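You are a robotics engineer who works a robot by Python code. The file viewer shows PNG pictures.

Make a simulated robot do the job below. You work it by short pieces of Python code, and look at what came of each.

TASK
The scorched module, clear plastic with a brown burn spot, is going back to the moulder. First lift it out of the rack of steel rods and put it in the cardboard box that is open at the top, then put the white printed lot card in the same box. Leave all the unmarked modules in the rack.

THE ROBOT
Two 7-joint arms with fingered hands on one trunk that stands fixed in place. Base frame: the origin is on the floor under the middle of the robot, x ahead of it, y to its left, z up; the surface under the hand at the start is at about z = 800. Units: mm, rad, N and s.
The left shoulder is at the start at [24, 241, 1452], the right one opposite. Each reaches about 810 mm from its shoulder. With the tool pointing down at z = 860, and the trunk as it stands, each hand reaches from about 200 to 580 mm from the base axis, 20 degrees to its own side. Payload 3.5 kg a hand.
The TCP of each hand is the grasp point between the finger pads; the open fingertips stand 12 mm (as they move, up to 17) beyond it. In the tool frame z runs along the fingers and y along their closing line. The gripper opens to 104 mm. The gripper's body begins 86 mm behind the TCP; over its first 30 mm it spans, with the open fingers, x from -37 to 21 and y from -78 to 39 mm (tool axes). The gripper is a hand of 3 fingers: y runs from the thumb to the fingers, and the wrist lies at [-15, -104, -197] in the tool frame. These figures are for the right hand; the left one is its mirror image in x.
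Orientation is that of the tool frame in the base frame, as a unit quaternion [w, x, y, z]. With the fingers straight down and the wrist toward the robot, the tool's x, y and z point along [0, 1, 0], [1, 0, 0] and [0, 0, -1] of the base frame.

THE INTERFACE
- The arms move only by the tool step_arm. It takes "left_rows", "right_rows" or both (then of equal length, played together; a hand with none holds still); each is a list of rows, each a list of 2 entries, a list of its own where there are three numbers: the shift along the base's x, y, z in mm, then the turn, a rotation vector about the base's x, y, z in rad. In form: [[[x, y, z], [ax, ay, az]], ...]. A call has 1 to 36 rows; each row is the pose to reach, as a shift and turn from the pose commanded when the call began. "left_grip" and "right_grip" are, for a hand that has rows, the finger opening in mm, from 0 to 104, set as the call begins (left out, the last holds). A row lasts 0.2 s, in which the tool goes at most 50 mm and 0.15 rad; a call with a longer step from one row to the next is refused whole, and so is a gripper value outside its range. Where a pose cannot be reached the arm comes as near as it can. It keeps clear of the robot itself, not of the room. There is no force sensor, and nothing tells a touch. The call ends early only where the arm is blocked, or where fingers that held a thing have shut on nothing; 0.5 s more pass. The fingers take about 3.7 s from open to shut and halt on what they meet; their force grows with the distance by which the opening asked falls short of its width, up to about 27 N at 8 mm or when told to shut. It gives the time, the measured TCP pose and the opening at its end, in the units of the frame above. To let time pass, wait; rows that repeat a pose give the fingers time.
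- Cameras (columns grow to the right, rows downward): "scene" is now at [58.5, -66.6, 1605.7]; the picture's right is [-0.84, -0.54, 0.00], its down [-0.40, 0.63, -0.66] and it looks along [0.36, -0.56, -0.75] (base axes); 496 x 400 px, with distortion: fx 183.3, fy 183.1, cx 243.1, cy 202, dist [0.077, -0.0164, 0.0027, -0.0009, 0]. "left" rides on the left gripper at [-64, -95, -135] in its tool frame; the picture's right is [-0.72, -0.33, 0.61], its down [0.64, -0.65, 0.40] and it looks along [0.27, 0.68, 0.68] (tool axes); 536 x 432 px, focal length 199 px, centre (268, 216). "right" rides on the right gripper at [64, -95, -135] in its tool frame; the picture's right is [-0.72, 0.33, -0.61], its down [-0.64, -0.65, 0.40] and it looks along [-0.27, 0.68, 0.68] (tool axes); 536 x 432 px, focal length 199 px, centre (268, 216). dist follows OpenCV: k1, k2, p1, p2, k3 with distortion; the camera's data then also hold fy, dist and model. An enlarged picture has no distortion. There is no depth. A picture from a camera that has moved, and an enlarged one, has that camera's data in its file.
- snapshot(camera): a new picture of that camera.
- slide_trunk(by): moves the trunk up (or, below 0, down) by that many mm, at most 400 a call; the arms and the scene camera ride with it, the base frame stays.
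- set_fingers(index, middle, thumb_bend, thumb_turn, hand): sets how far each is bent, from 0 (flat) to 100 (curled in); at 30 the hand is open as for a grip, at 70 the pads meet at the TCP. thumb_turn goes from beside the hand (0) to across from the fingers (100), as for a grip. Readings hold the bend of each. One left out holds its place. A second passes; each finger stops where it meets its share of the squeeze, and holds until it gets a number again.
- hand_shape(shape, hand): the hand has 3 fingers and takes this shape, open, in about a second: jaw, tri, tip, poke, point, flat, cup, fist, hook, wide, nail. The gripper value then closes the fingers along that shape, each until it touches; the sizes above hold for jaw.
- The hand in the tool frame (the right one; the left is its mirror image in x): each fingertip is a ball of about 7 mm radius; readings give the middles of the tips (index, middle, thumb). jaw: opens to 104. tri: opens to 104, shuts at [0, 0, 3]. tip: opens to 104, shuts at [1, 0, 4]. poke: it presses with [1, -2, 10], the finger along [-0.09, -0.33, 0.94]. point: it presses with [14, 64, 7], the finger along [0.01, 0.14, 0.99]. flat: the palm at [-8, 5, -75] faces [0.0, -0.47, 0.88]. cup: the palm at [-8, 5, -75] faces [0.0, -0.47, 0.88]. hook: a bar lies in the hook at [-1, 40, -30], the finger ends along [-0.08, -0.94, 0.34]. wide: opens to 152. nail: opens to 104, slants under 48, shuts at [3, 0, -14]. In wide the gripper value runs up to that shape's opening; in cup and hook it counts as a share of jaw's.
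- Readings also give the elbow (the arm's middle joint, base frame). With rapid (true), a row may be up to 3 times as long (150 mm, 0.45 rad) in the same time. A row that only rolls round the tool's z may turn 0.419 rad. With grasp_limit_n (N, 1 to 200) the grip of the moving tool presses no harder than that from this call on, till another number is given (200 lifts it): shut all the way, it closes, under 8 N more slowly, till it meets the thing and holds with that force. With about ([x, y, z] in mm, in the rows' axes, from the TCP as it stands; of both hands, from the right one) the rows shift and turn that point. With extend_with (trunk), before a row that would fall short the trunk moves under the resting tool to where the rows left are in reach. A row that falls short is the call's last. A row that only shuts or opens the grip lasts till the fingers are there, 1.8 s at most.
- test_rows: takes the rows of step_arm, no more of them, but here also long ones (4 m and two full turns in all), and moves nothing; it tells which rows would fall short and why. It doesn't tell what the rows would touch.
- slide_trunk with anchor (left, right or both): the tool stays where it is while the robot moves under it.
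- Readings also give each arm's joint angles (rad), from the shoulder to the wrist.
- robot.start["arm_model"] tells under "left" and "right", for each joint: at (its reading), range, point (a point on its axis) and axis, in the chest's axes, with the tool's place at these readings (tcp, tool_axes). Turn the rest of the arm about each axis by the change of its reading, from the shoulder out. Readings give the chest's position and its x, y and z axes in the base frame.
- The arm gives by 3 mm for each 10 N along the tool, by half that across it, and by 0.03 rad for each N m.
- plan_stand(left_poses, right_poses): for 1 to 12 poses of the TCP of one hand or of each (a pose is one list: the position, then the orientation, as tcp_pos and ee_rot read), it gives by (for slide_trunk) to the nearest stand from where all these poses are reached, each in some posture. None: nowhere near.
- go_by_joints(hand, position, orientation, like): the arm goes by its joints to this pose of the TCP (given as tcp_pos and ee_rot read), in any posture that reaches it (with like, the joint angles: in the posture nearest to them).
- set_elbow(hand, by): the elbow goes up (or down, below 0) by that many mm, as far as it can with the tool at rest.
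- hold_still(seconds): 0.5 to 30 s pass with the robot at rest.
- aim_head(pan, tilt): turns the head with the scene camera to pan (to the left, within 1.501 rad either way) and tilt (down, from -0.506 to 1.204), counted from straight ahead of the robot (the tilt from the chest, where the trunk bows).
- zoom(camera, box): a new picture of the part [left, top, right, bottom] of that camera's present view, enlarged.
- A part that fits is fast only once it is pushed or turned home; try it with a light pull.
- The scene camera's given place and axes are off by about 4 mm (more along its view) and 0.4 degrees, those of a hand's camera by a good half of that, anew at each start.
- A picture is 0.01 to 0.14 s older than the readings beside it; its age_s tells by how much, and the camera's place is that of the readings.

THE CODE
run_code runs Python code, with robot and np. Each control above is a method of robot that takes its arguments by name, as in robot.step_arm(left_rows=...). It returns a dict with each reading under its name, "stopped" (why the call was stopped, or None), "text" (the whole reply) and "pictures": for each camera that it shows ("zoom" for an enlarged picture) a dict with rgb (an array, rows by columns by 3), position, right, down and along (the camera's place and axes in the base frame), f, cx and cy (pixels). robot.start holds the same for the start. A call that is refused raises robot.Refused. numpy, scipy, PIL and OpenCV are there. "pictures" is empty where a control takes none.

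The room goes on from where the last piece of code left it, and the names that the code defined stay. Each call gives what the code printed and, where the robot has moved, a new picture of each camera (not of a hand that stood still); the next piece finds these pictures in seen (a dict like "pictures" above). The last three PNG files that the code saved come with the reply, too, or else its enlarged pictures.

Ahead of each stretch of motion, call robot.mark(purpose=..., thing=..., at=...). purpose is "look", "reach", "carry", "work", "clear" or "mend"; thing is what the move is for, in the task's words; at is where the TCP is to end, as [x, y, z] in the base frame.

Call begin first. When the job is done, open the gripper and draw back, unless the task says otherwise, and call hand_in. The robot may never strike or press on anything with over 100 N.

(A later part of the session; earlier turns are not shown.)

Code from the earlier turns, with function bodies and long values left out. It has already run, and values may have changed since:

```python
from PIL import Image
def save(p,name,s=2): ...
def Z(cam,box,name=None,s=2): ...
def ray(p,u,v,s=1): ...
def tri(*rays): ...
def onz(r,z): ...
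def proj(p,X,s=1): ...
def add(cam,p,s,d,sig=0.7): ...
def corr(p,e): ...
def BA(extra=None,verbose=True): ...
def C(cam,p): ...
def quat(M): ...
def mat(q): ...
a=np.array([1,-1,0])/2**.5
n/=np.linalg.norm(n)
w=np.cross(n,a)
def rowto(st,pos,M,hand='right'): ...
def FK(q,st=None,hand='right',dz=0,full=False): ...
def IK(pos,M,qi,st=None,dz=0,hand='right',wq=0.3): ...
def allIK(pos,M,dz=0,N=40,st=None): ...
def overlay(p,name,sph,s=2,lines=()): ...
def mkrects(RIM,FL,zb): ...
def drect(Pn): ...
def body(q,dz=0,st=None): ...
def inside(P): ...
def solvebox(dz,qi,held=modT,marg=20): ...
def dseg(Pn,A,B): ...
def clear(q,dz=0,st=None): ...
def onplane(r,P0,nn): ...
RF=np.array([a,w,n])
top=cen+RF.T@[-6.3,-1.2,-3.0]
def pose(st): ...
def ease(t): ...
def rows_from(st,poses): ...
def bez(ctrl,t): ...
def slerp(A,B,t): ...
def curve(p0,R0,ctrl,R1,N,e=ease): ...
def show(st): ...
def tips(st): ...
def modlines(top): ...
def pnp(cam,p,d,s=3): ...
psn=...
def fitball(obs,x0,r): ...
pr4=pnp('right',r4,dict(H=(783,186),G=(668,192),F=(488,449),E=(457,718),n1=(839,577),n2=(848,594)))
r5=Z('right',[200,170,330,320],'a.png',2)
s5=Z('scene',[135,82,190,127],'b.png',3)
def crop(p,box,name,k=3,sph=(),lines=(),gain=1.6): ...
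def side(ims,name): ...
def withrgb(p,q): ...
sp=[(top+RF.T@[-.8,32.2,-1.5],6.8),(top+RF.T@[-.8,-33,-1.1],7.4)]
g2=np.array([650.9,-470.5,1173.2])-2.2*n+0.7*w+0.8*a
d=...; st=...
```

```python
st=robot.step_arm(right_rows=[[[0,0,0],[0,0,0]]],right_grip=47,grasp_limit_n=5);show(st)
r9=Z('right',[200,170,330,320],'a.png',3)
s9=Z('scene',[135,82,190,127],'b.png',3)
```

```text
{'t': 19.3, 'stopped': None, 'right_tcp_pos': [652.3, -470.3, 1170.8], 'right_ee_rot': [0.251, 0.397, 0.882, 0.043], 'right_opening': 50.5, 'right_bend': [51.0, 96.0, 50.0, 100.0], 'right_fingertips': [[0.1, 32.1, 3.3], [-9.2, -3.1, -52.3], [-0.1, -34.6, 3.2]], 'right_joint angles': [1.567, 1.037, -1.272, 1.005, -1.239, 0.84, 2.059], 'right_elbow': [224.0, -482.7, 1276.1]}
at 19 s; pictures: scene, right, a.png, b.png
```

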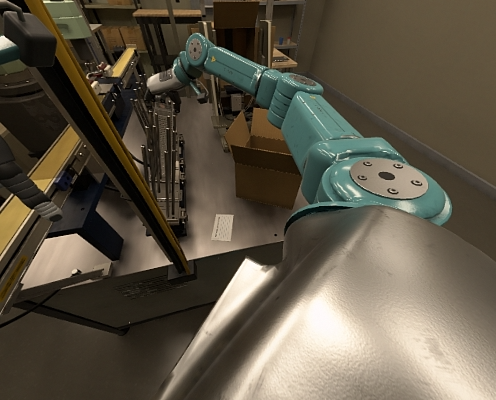

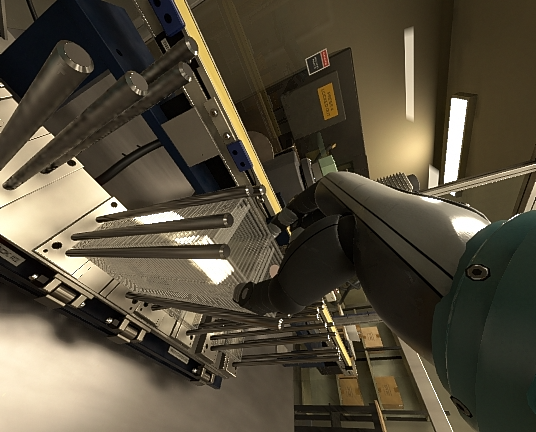

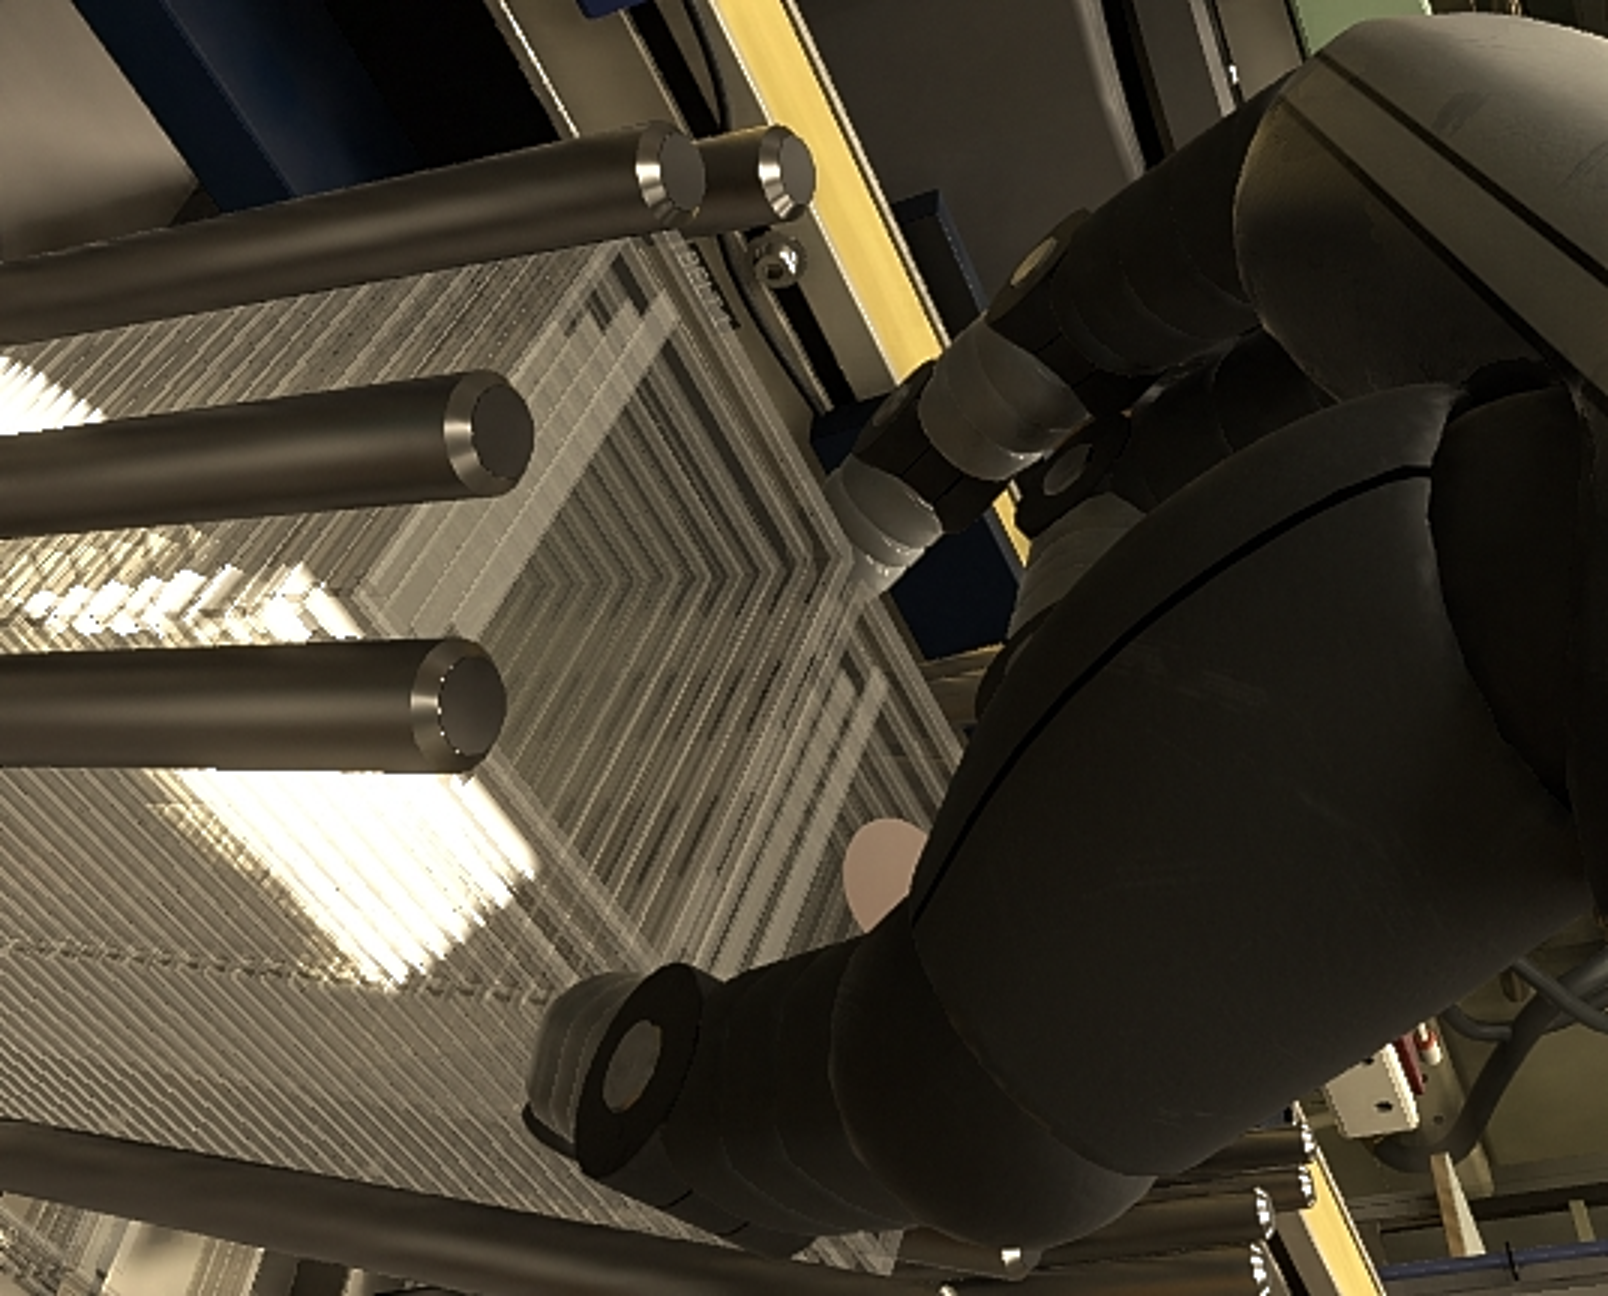

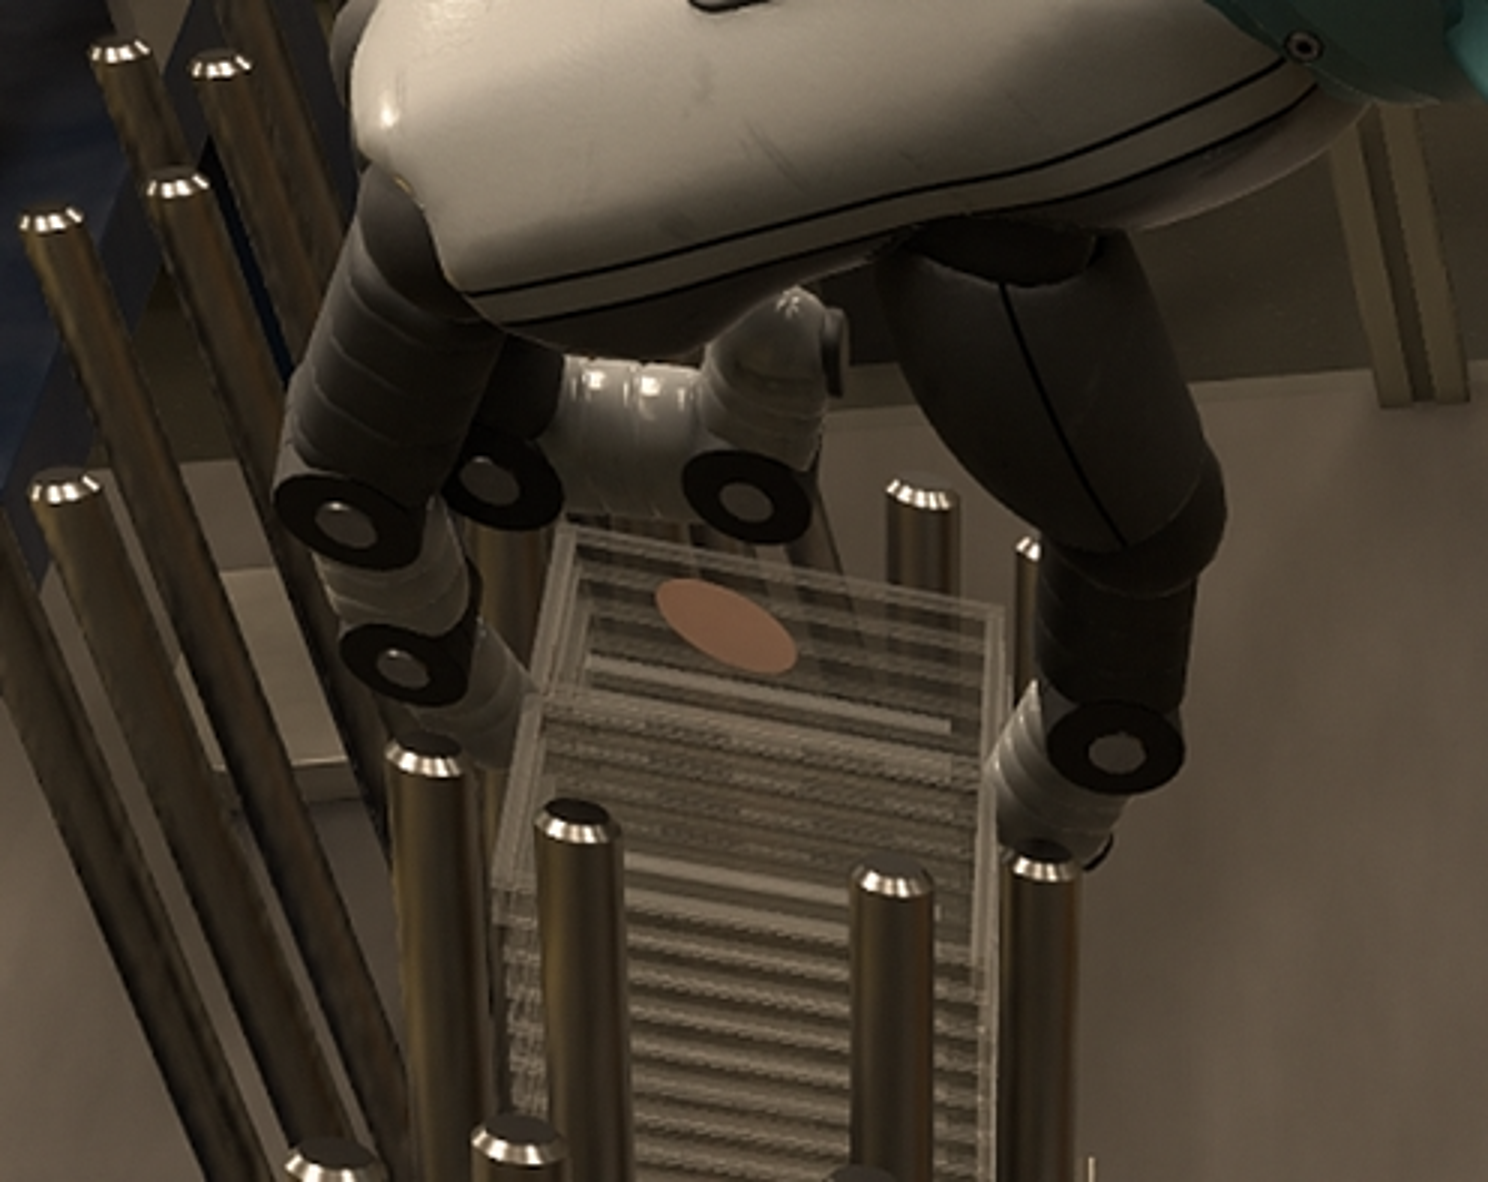

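```python
d=10*n
robot.mark(purpose='carry',thing='scorched module',at=[290,-690,830])
st=robot.step_arm(right_rows=[[list(map(float,d*t)),[0,0,0]] for t in (.15,.4,.7,1)]);show(st)
r10=Z('right',[200,170,330,320],'a.png',3)
s10=Z('scene',[135,82,190,127],'b.png',3)
```

```text
{'t': 20.5, 'stopped': None, 'right_tcp_pos': [651.5, -472.8, 1181.4], 'right_ee_rot': [0.251, 0.396, 0.882, 0.043], 'right_opening': 50.7, 'right_bend': [51.0, 99.0, 50.0, 100.0], 'right_fingertips': [[0.1, 32.1, 3.3], [-9.6, -3.1, -56.5], [-0.1, -34.6, 3.2]], 'right_joint angles': [1.587, 1.04, -1.269, 1.002, -1.244, 0.862, 2.065], 'right_elbow': [221.6, -486.3, 1278.2]}
at 21 s; pictures: scene, right, a.png, b.png
```

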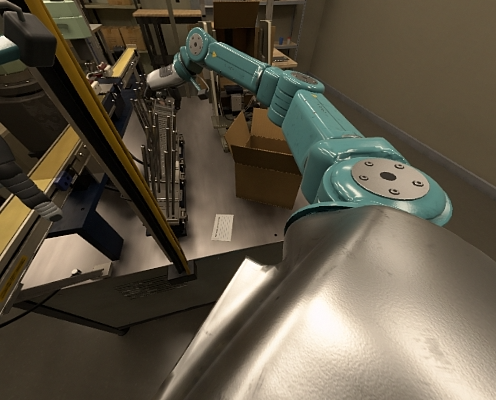

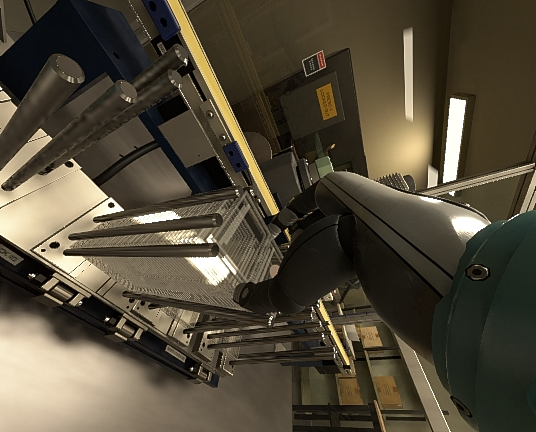

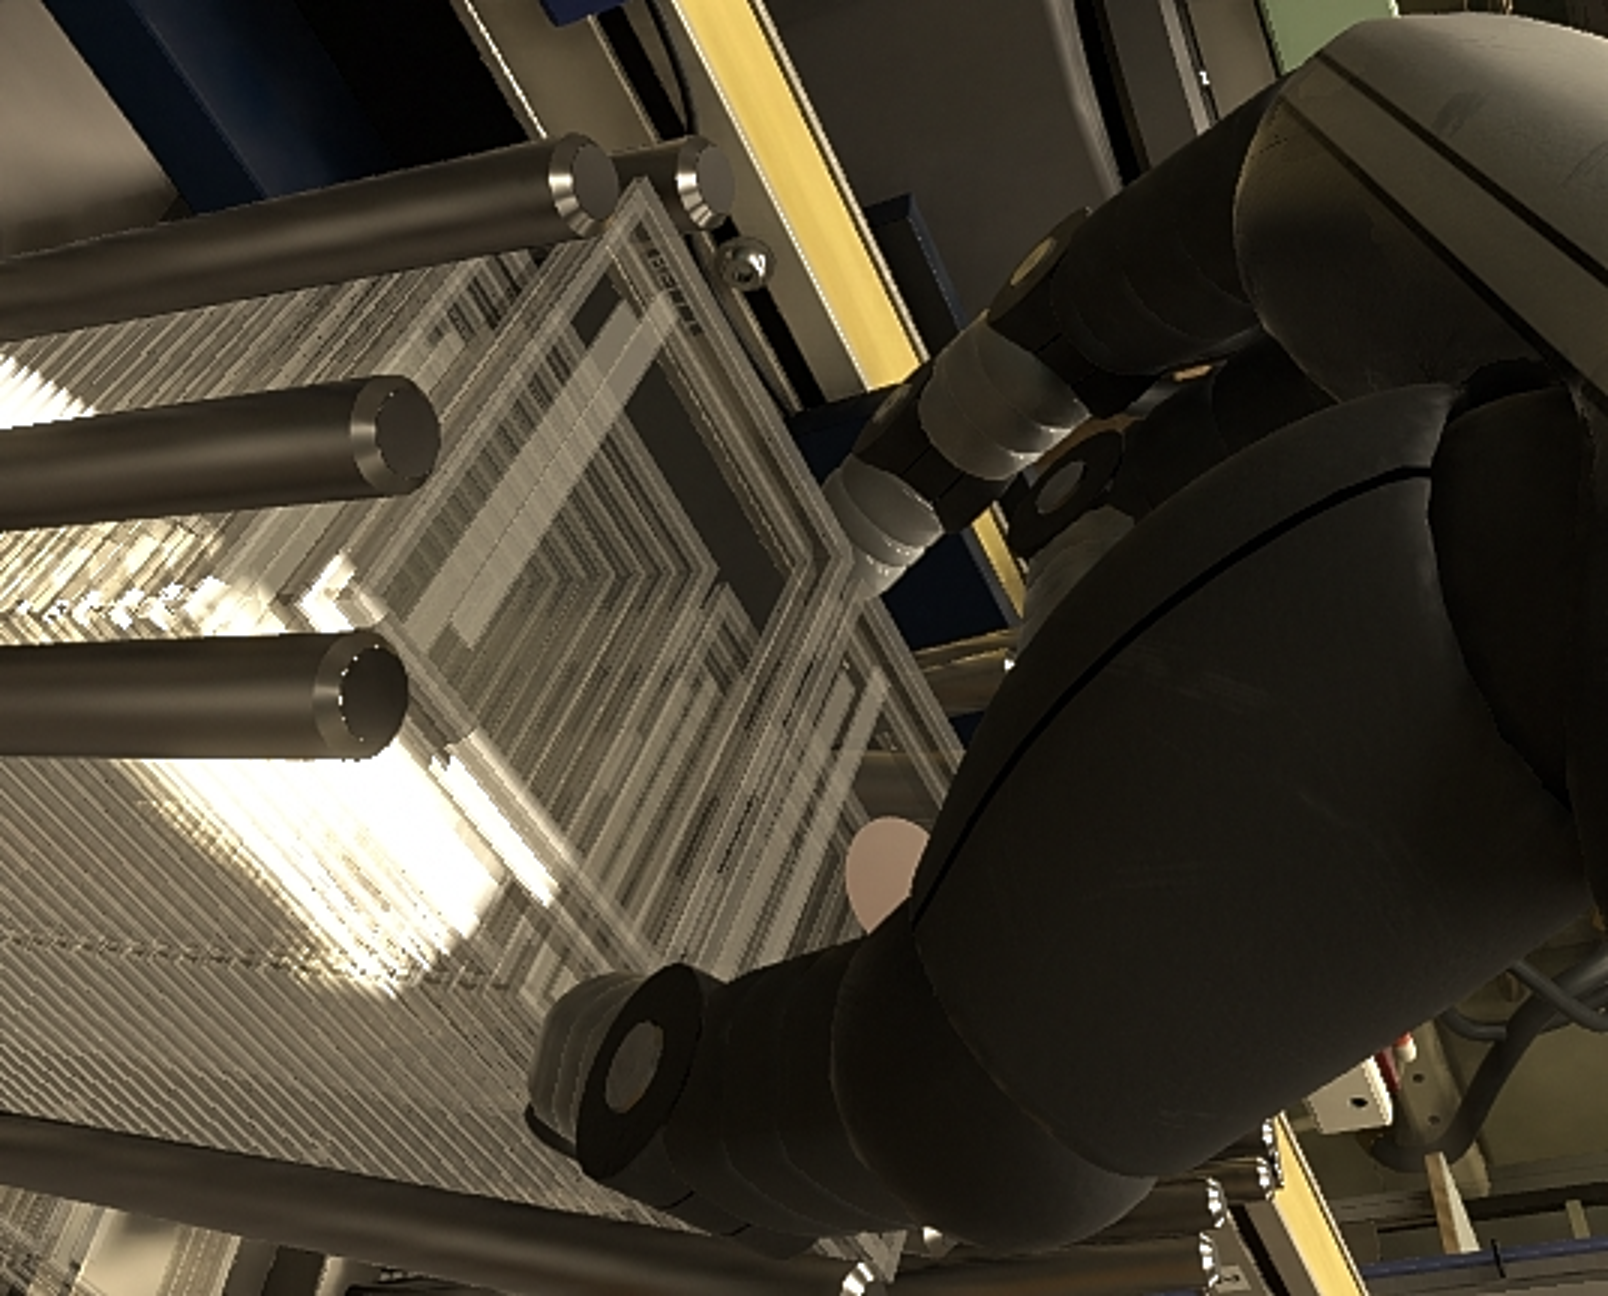

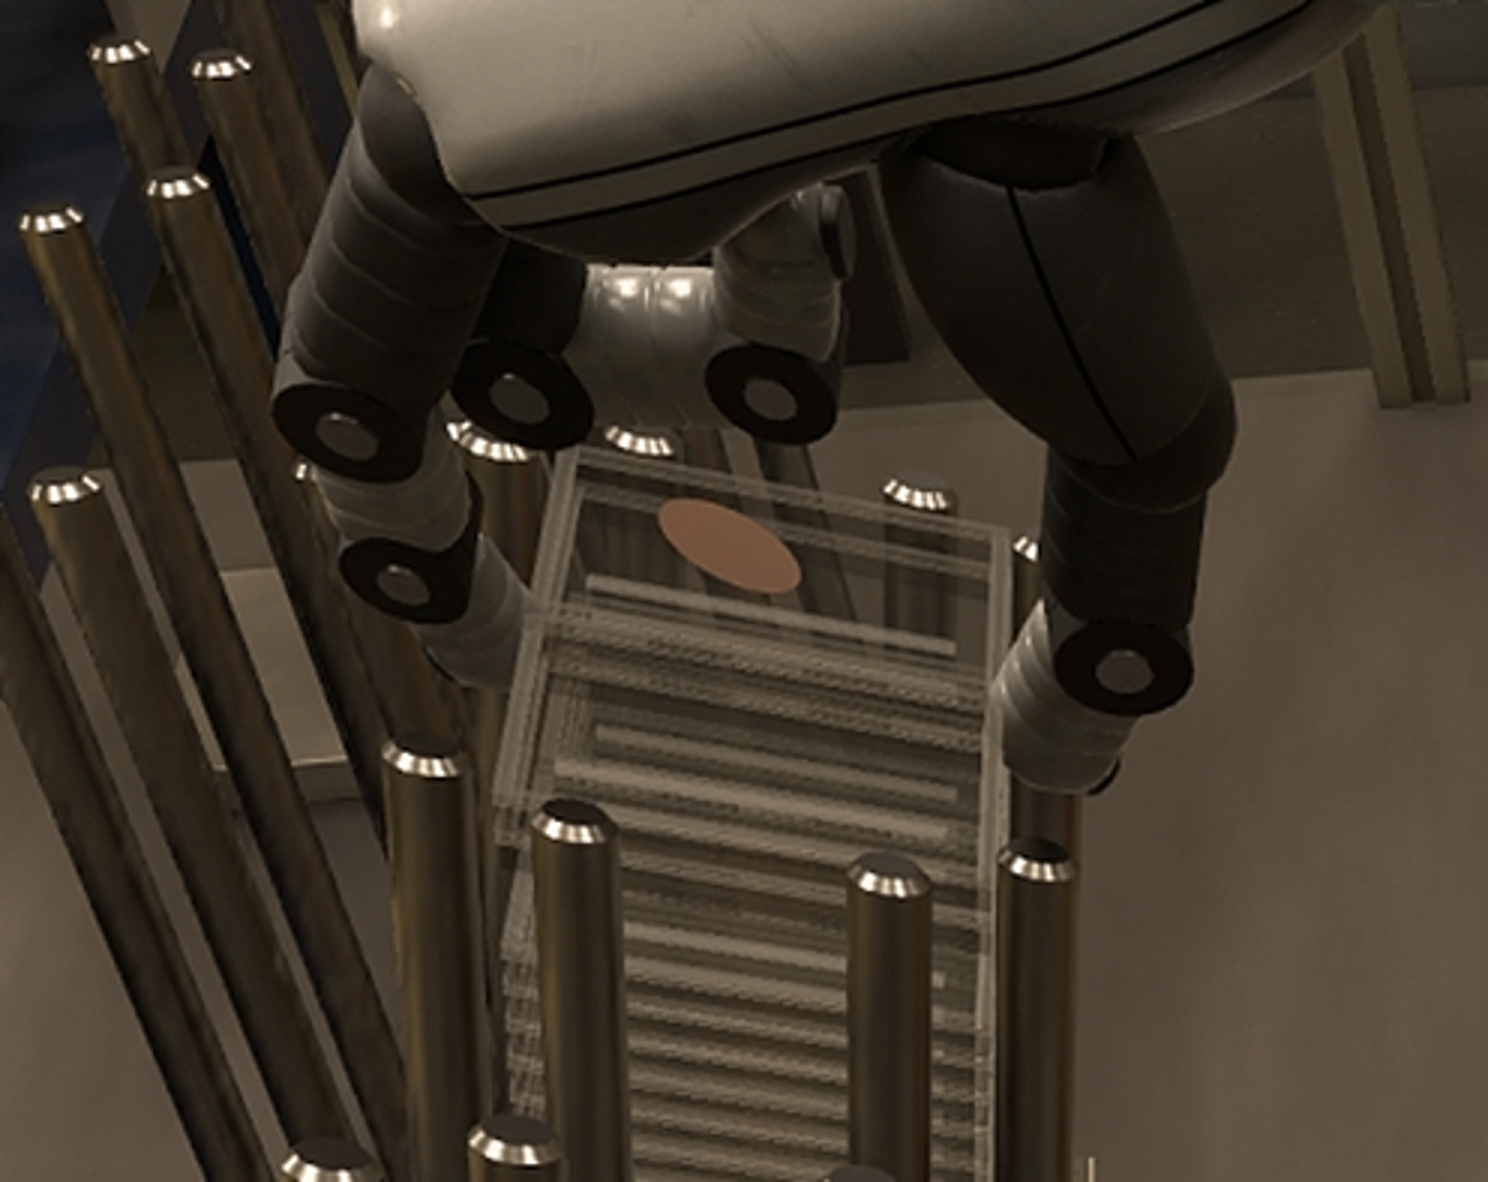

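```python
r11=Z('right',[245,205,300,255],'a.png',2)
s11=Z('scene',[135,82,190,127])
side([crop(withrgb(psn,s11),[360,480,660,1000],'',3),crop(withrgb(psn,s11),[880,530,1180,1050],'',3)],'b.png')
print(np.abs(np.asarray(s11['rgb']).astype(float)-s10['rgb'])[250:320,160:330].mean())
l11=Z('left',[400,0,500,80],'c.png',2)
```

```text
2.733249299719888
at 22 s; pictures: a.png, b.png, c.png
```

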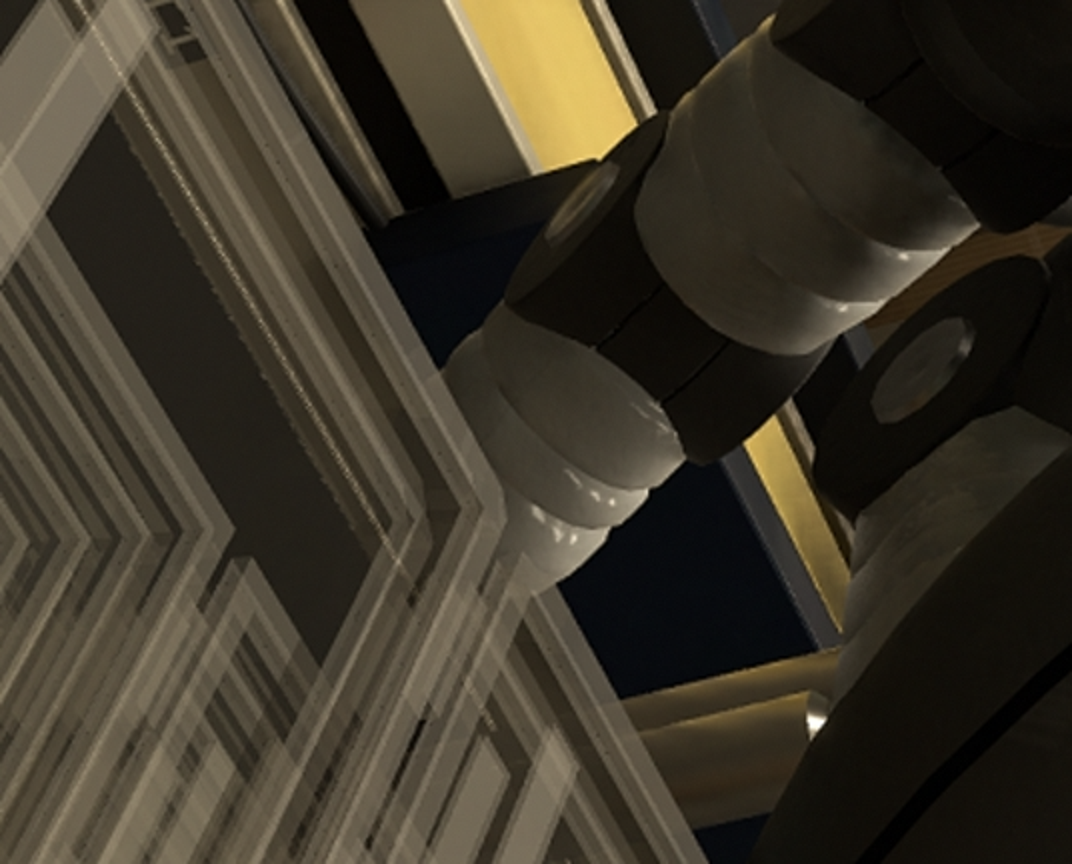

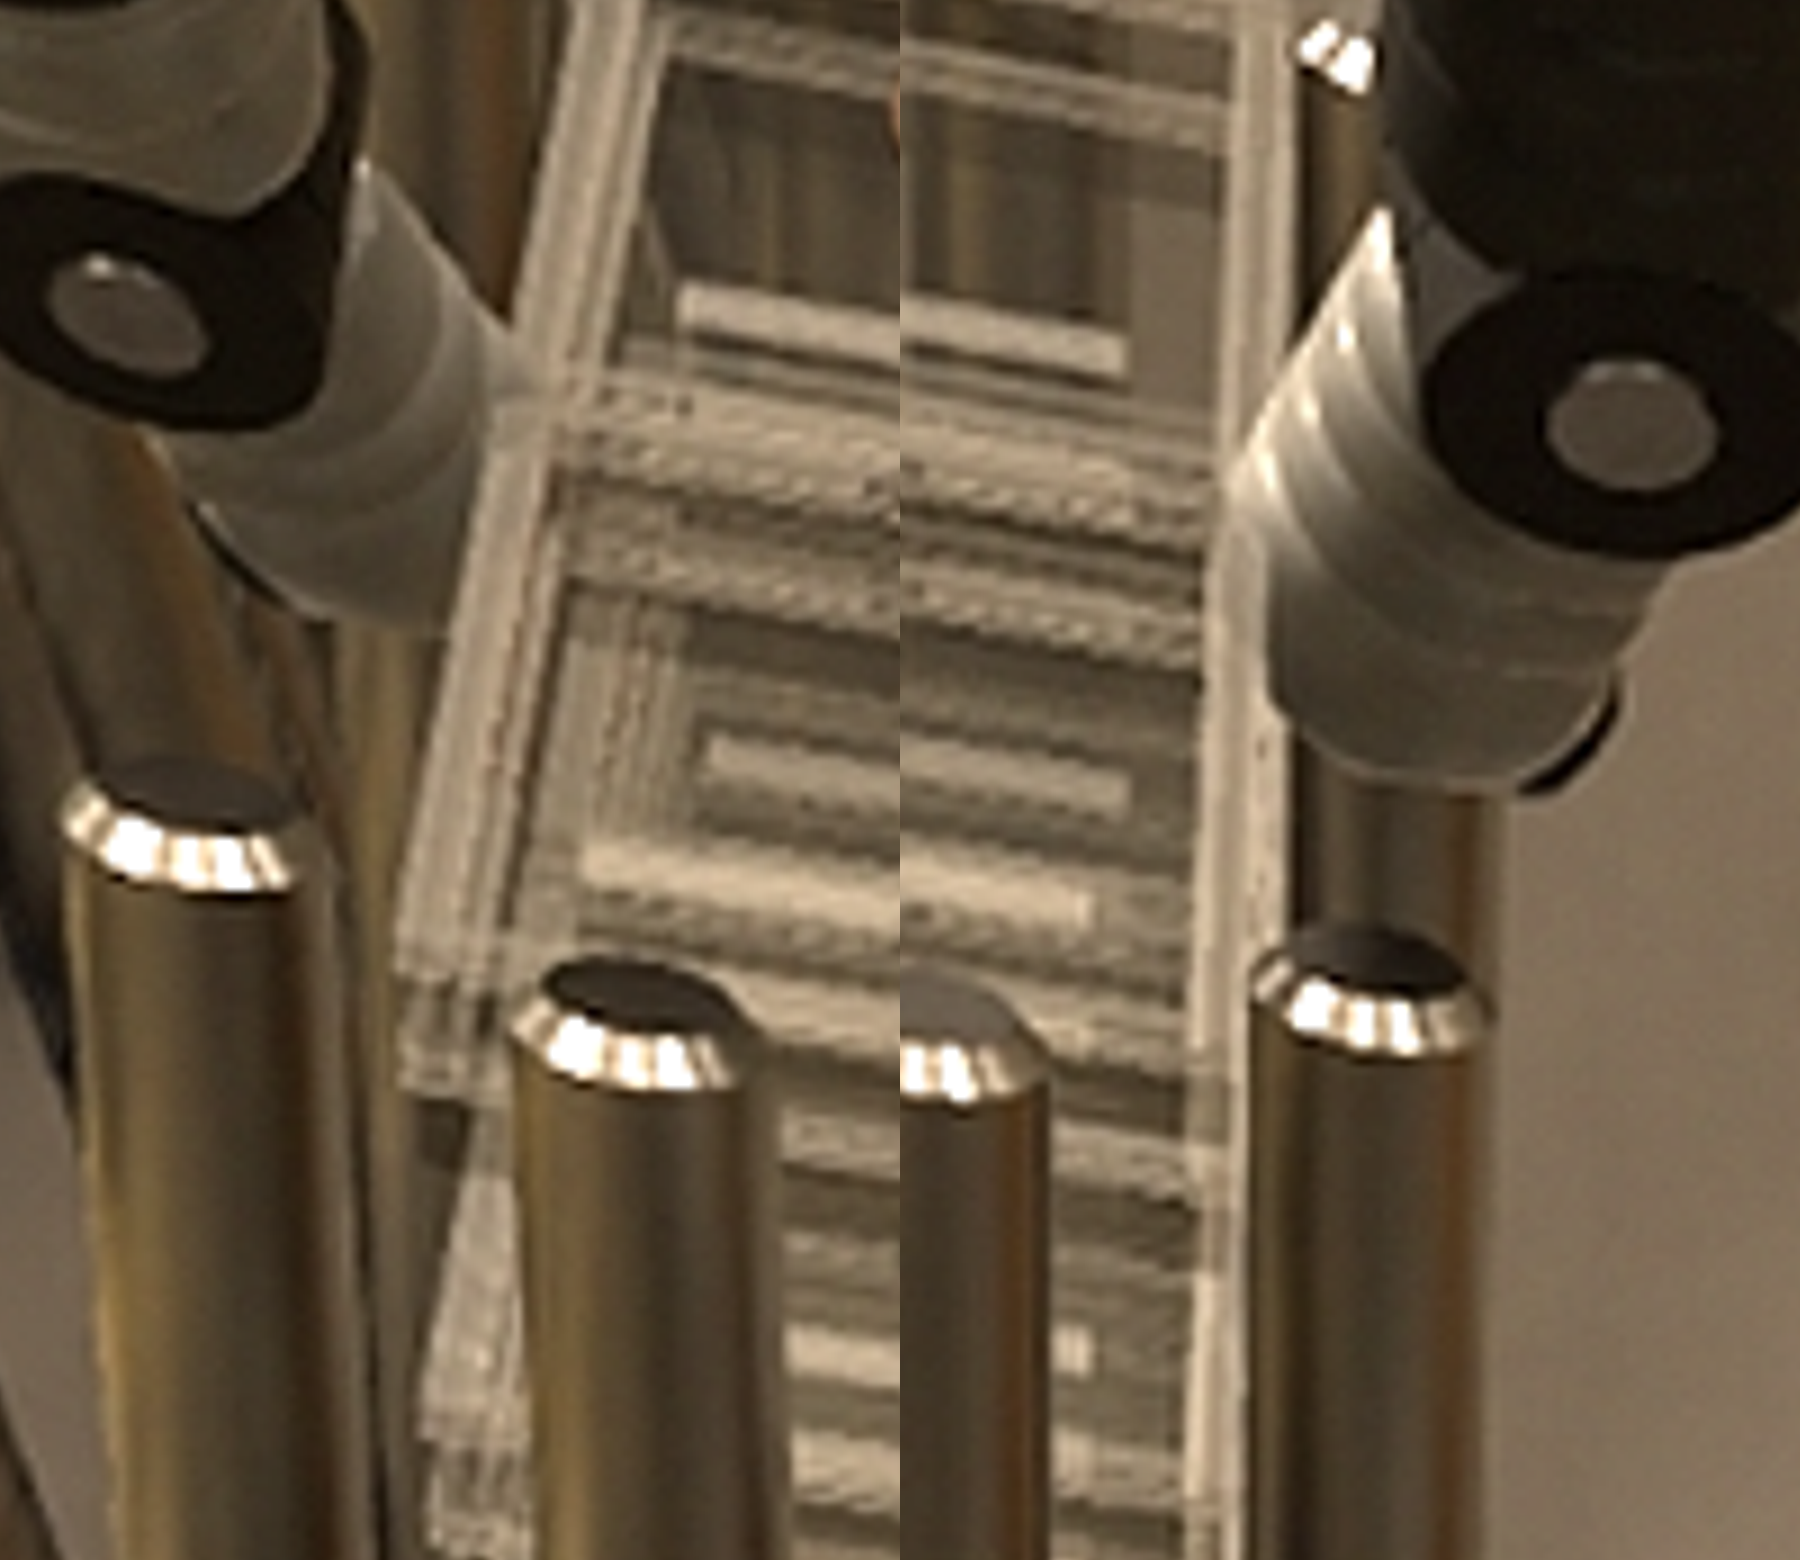

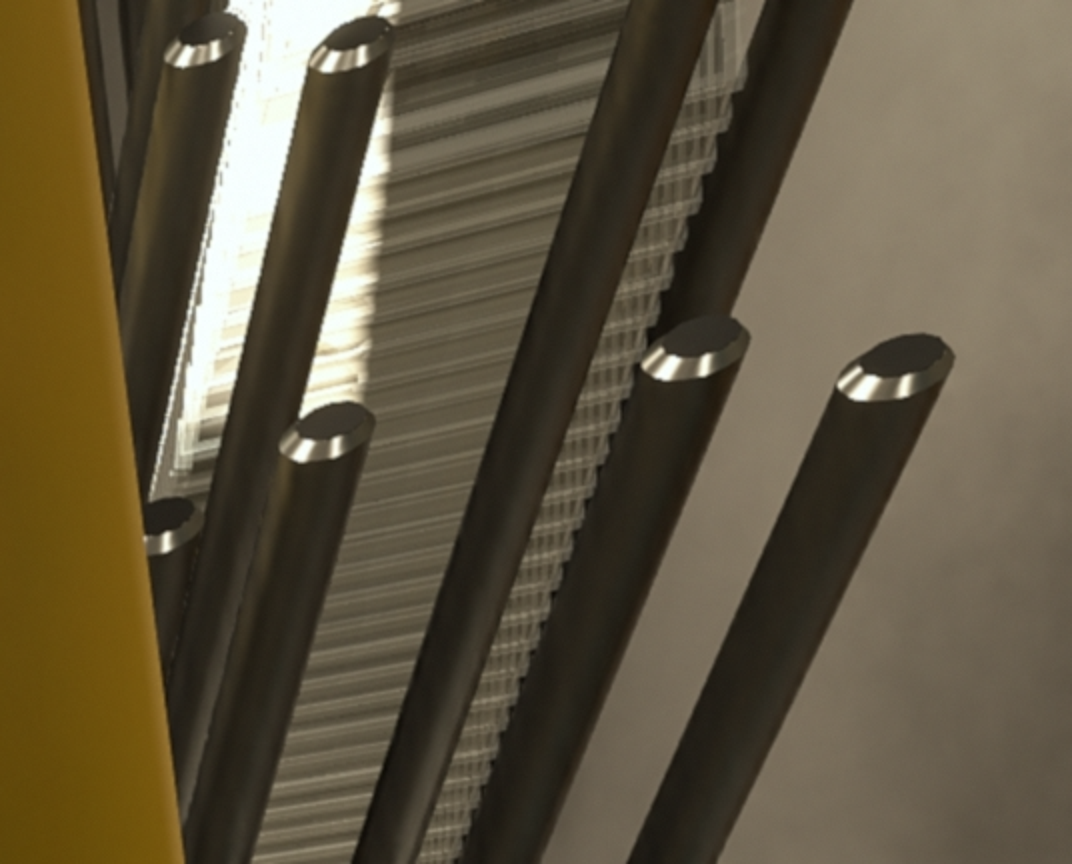

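```python
d=-7*n
robot.mark(purpose='mend',thing='unmarked module',at=list(map(float,pose(st)[0]+d)))
st=robot.step_arm(right_rows=[[list(map(float,d*t)),[0,0,0]] for t in (.35,.75,1)]);show(st)
st=robot.step_arm(right_rows=[[[0,0,0],[0,0,0]]]*2,right_grip=47,grasp_limit_n=1.2);show(st)
r12=Z('right',[245,205,300,255],'a.png',2)
s12=Z('scene',[135,82,190,127],'b.png',3)
```

```text
{'t': 22.8, 'stopped': None, 'right_tcp_pos': [651.7, -470.4, 1174.9], 'right_ee_rot': [0.251, 0.397, 0.882, 0.042], 'right_opening': 50.7, 'right_bend': [51.0, 99.0, 50.0, 100.0], 'right_fingertips': [[0.1, 32.1, 3.3], [-9.6, -3.1, -56.5], [-0.1, -34.6, 3.2]], 'right_joint angles': [1.573, 1.044, -1.271, 1.016, -1.244, 0.843, 2.068], 'right_elbow': [224.4, -487.6, 1276.1]}
{'t': 23.8, 'stopped': None, 'right_tcp_pos': [651.8, -470.5, 1174.7], 'right_ee_rot': [0.251, 0.397, 0.882, 0.042], 'right_opening': 51.6, 'right_bend': [50.0, 96.0, 50.0, 100.0], 'right_fingertips': [[0.0, 32.6, 3.7], [-8.4, -3.8, -52.1], [-0.1, -34.6, 3.2]], 'right_joint angles': [1.571, 1.042, -1.271, 1.014, -1.243, 0.845, 2.066], 'right_elbow': [223.1, -485.2, 1278.5]}
at 25 s; pictures: scene, right, a.png, b.png
```

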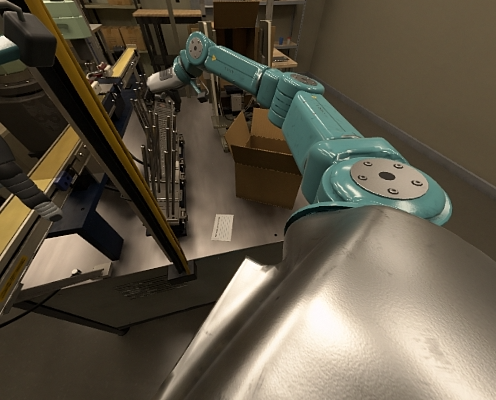

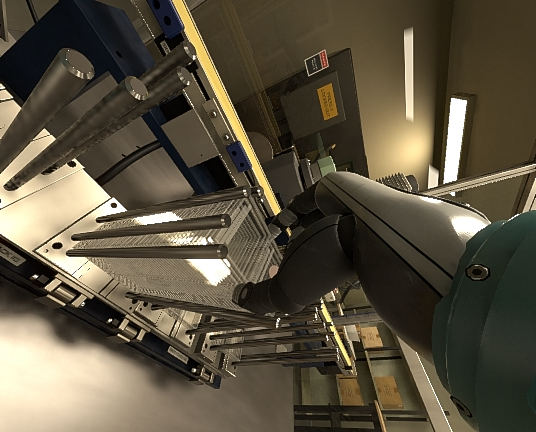

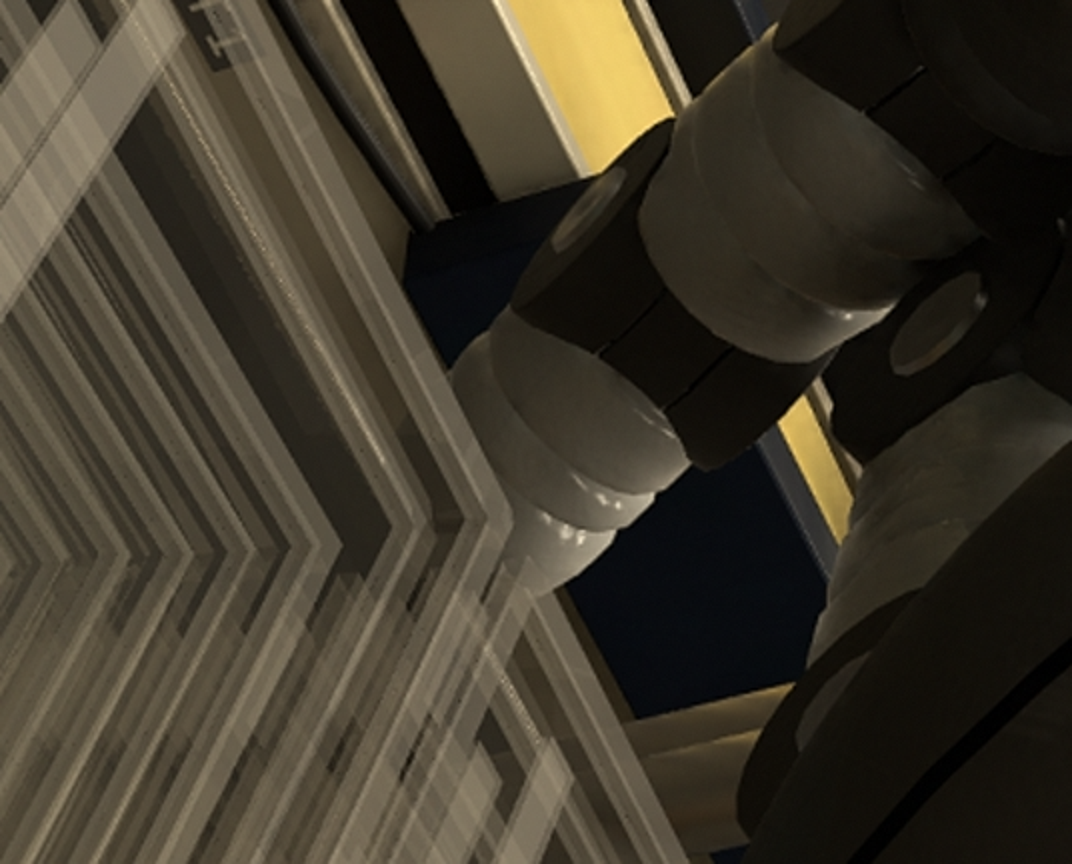

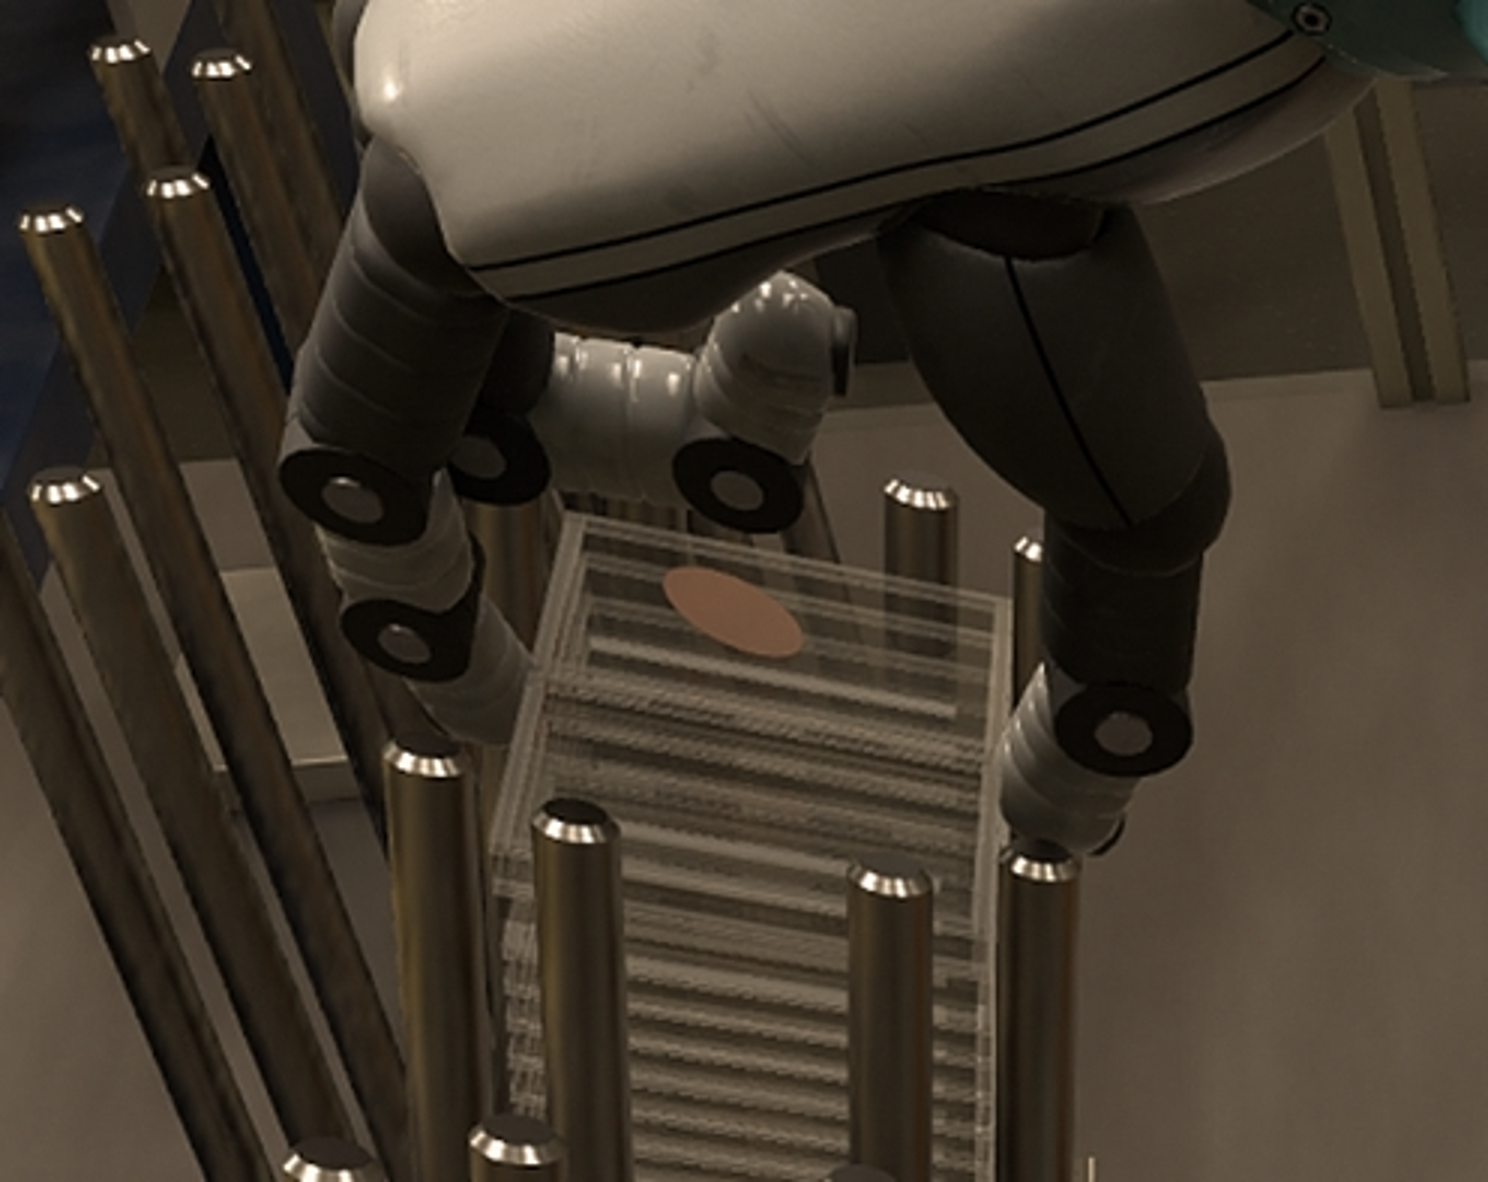

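```python
d=-1.4*n
robot.mark(purpose='mend',thing='scorched module',at=list(map(float,pose(st)[0]+d)))
st=robot.step_arm(right_rows=[[list(map(float,d*t)),[0,0,0]] for t in (.7,1)],right_grip=58);show(st)
r13=Z('right',[200,170,330,320],'a.png',3)
s13=Z('scene',[135,82,190,127],'b.png',3)
```

```text
{'t': 25.7, 'stopped': None, 'right_tcp_pos': [651.6, -469.0, 1173.7], 'right_ee_rot': [0.251, 0.397, 0.882, 0.042], 'right_opening': 59.2, 'right_bend': [47.0, 94.0, 47.0, 100.0], 'right_fingertips': [[0.5, 35.8, 4.9], [-9.3, -4.1, -48.4], [-0.1, -37.2, 4.2]], 'right_joint angles': [1.569, 1.038, -1.271, 1.011, -1.243, 0.843, 2.065], 'right_elbow': [220.4, -486.0, 1278.7]}
at 26 s; pictures: scene, right, a.png, b.png
```

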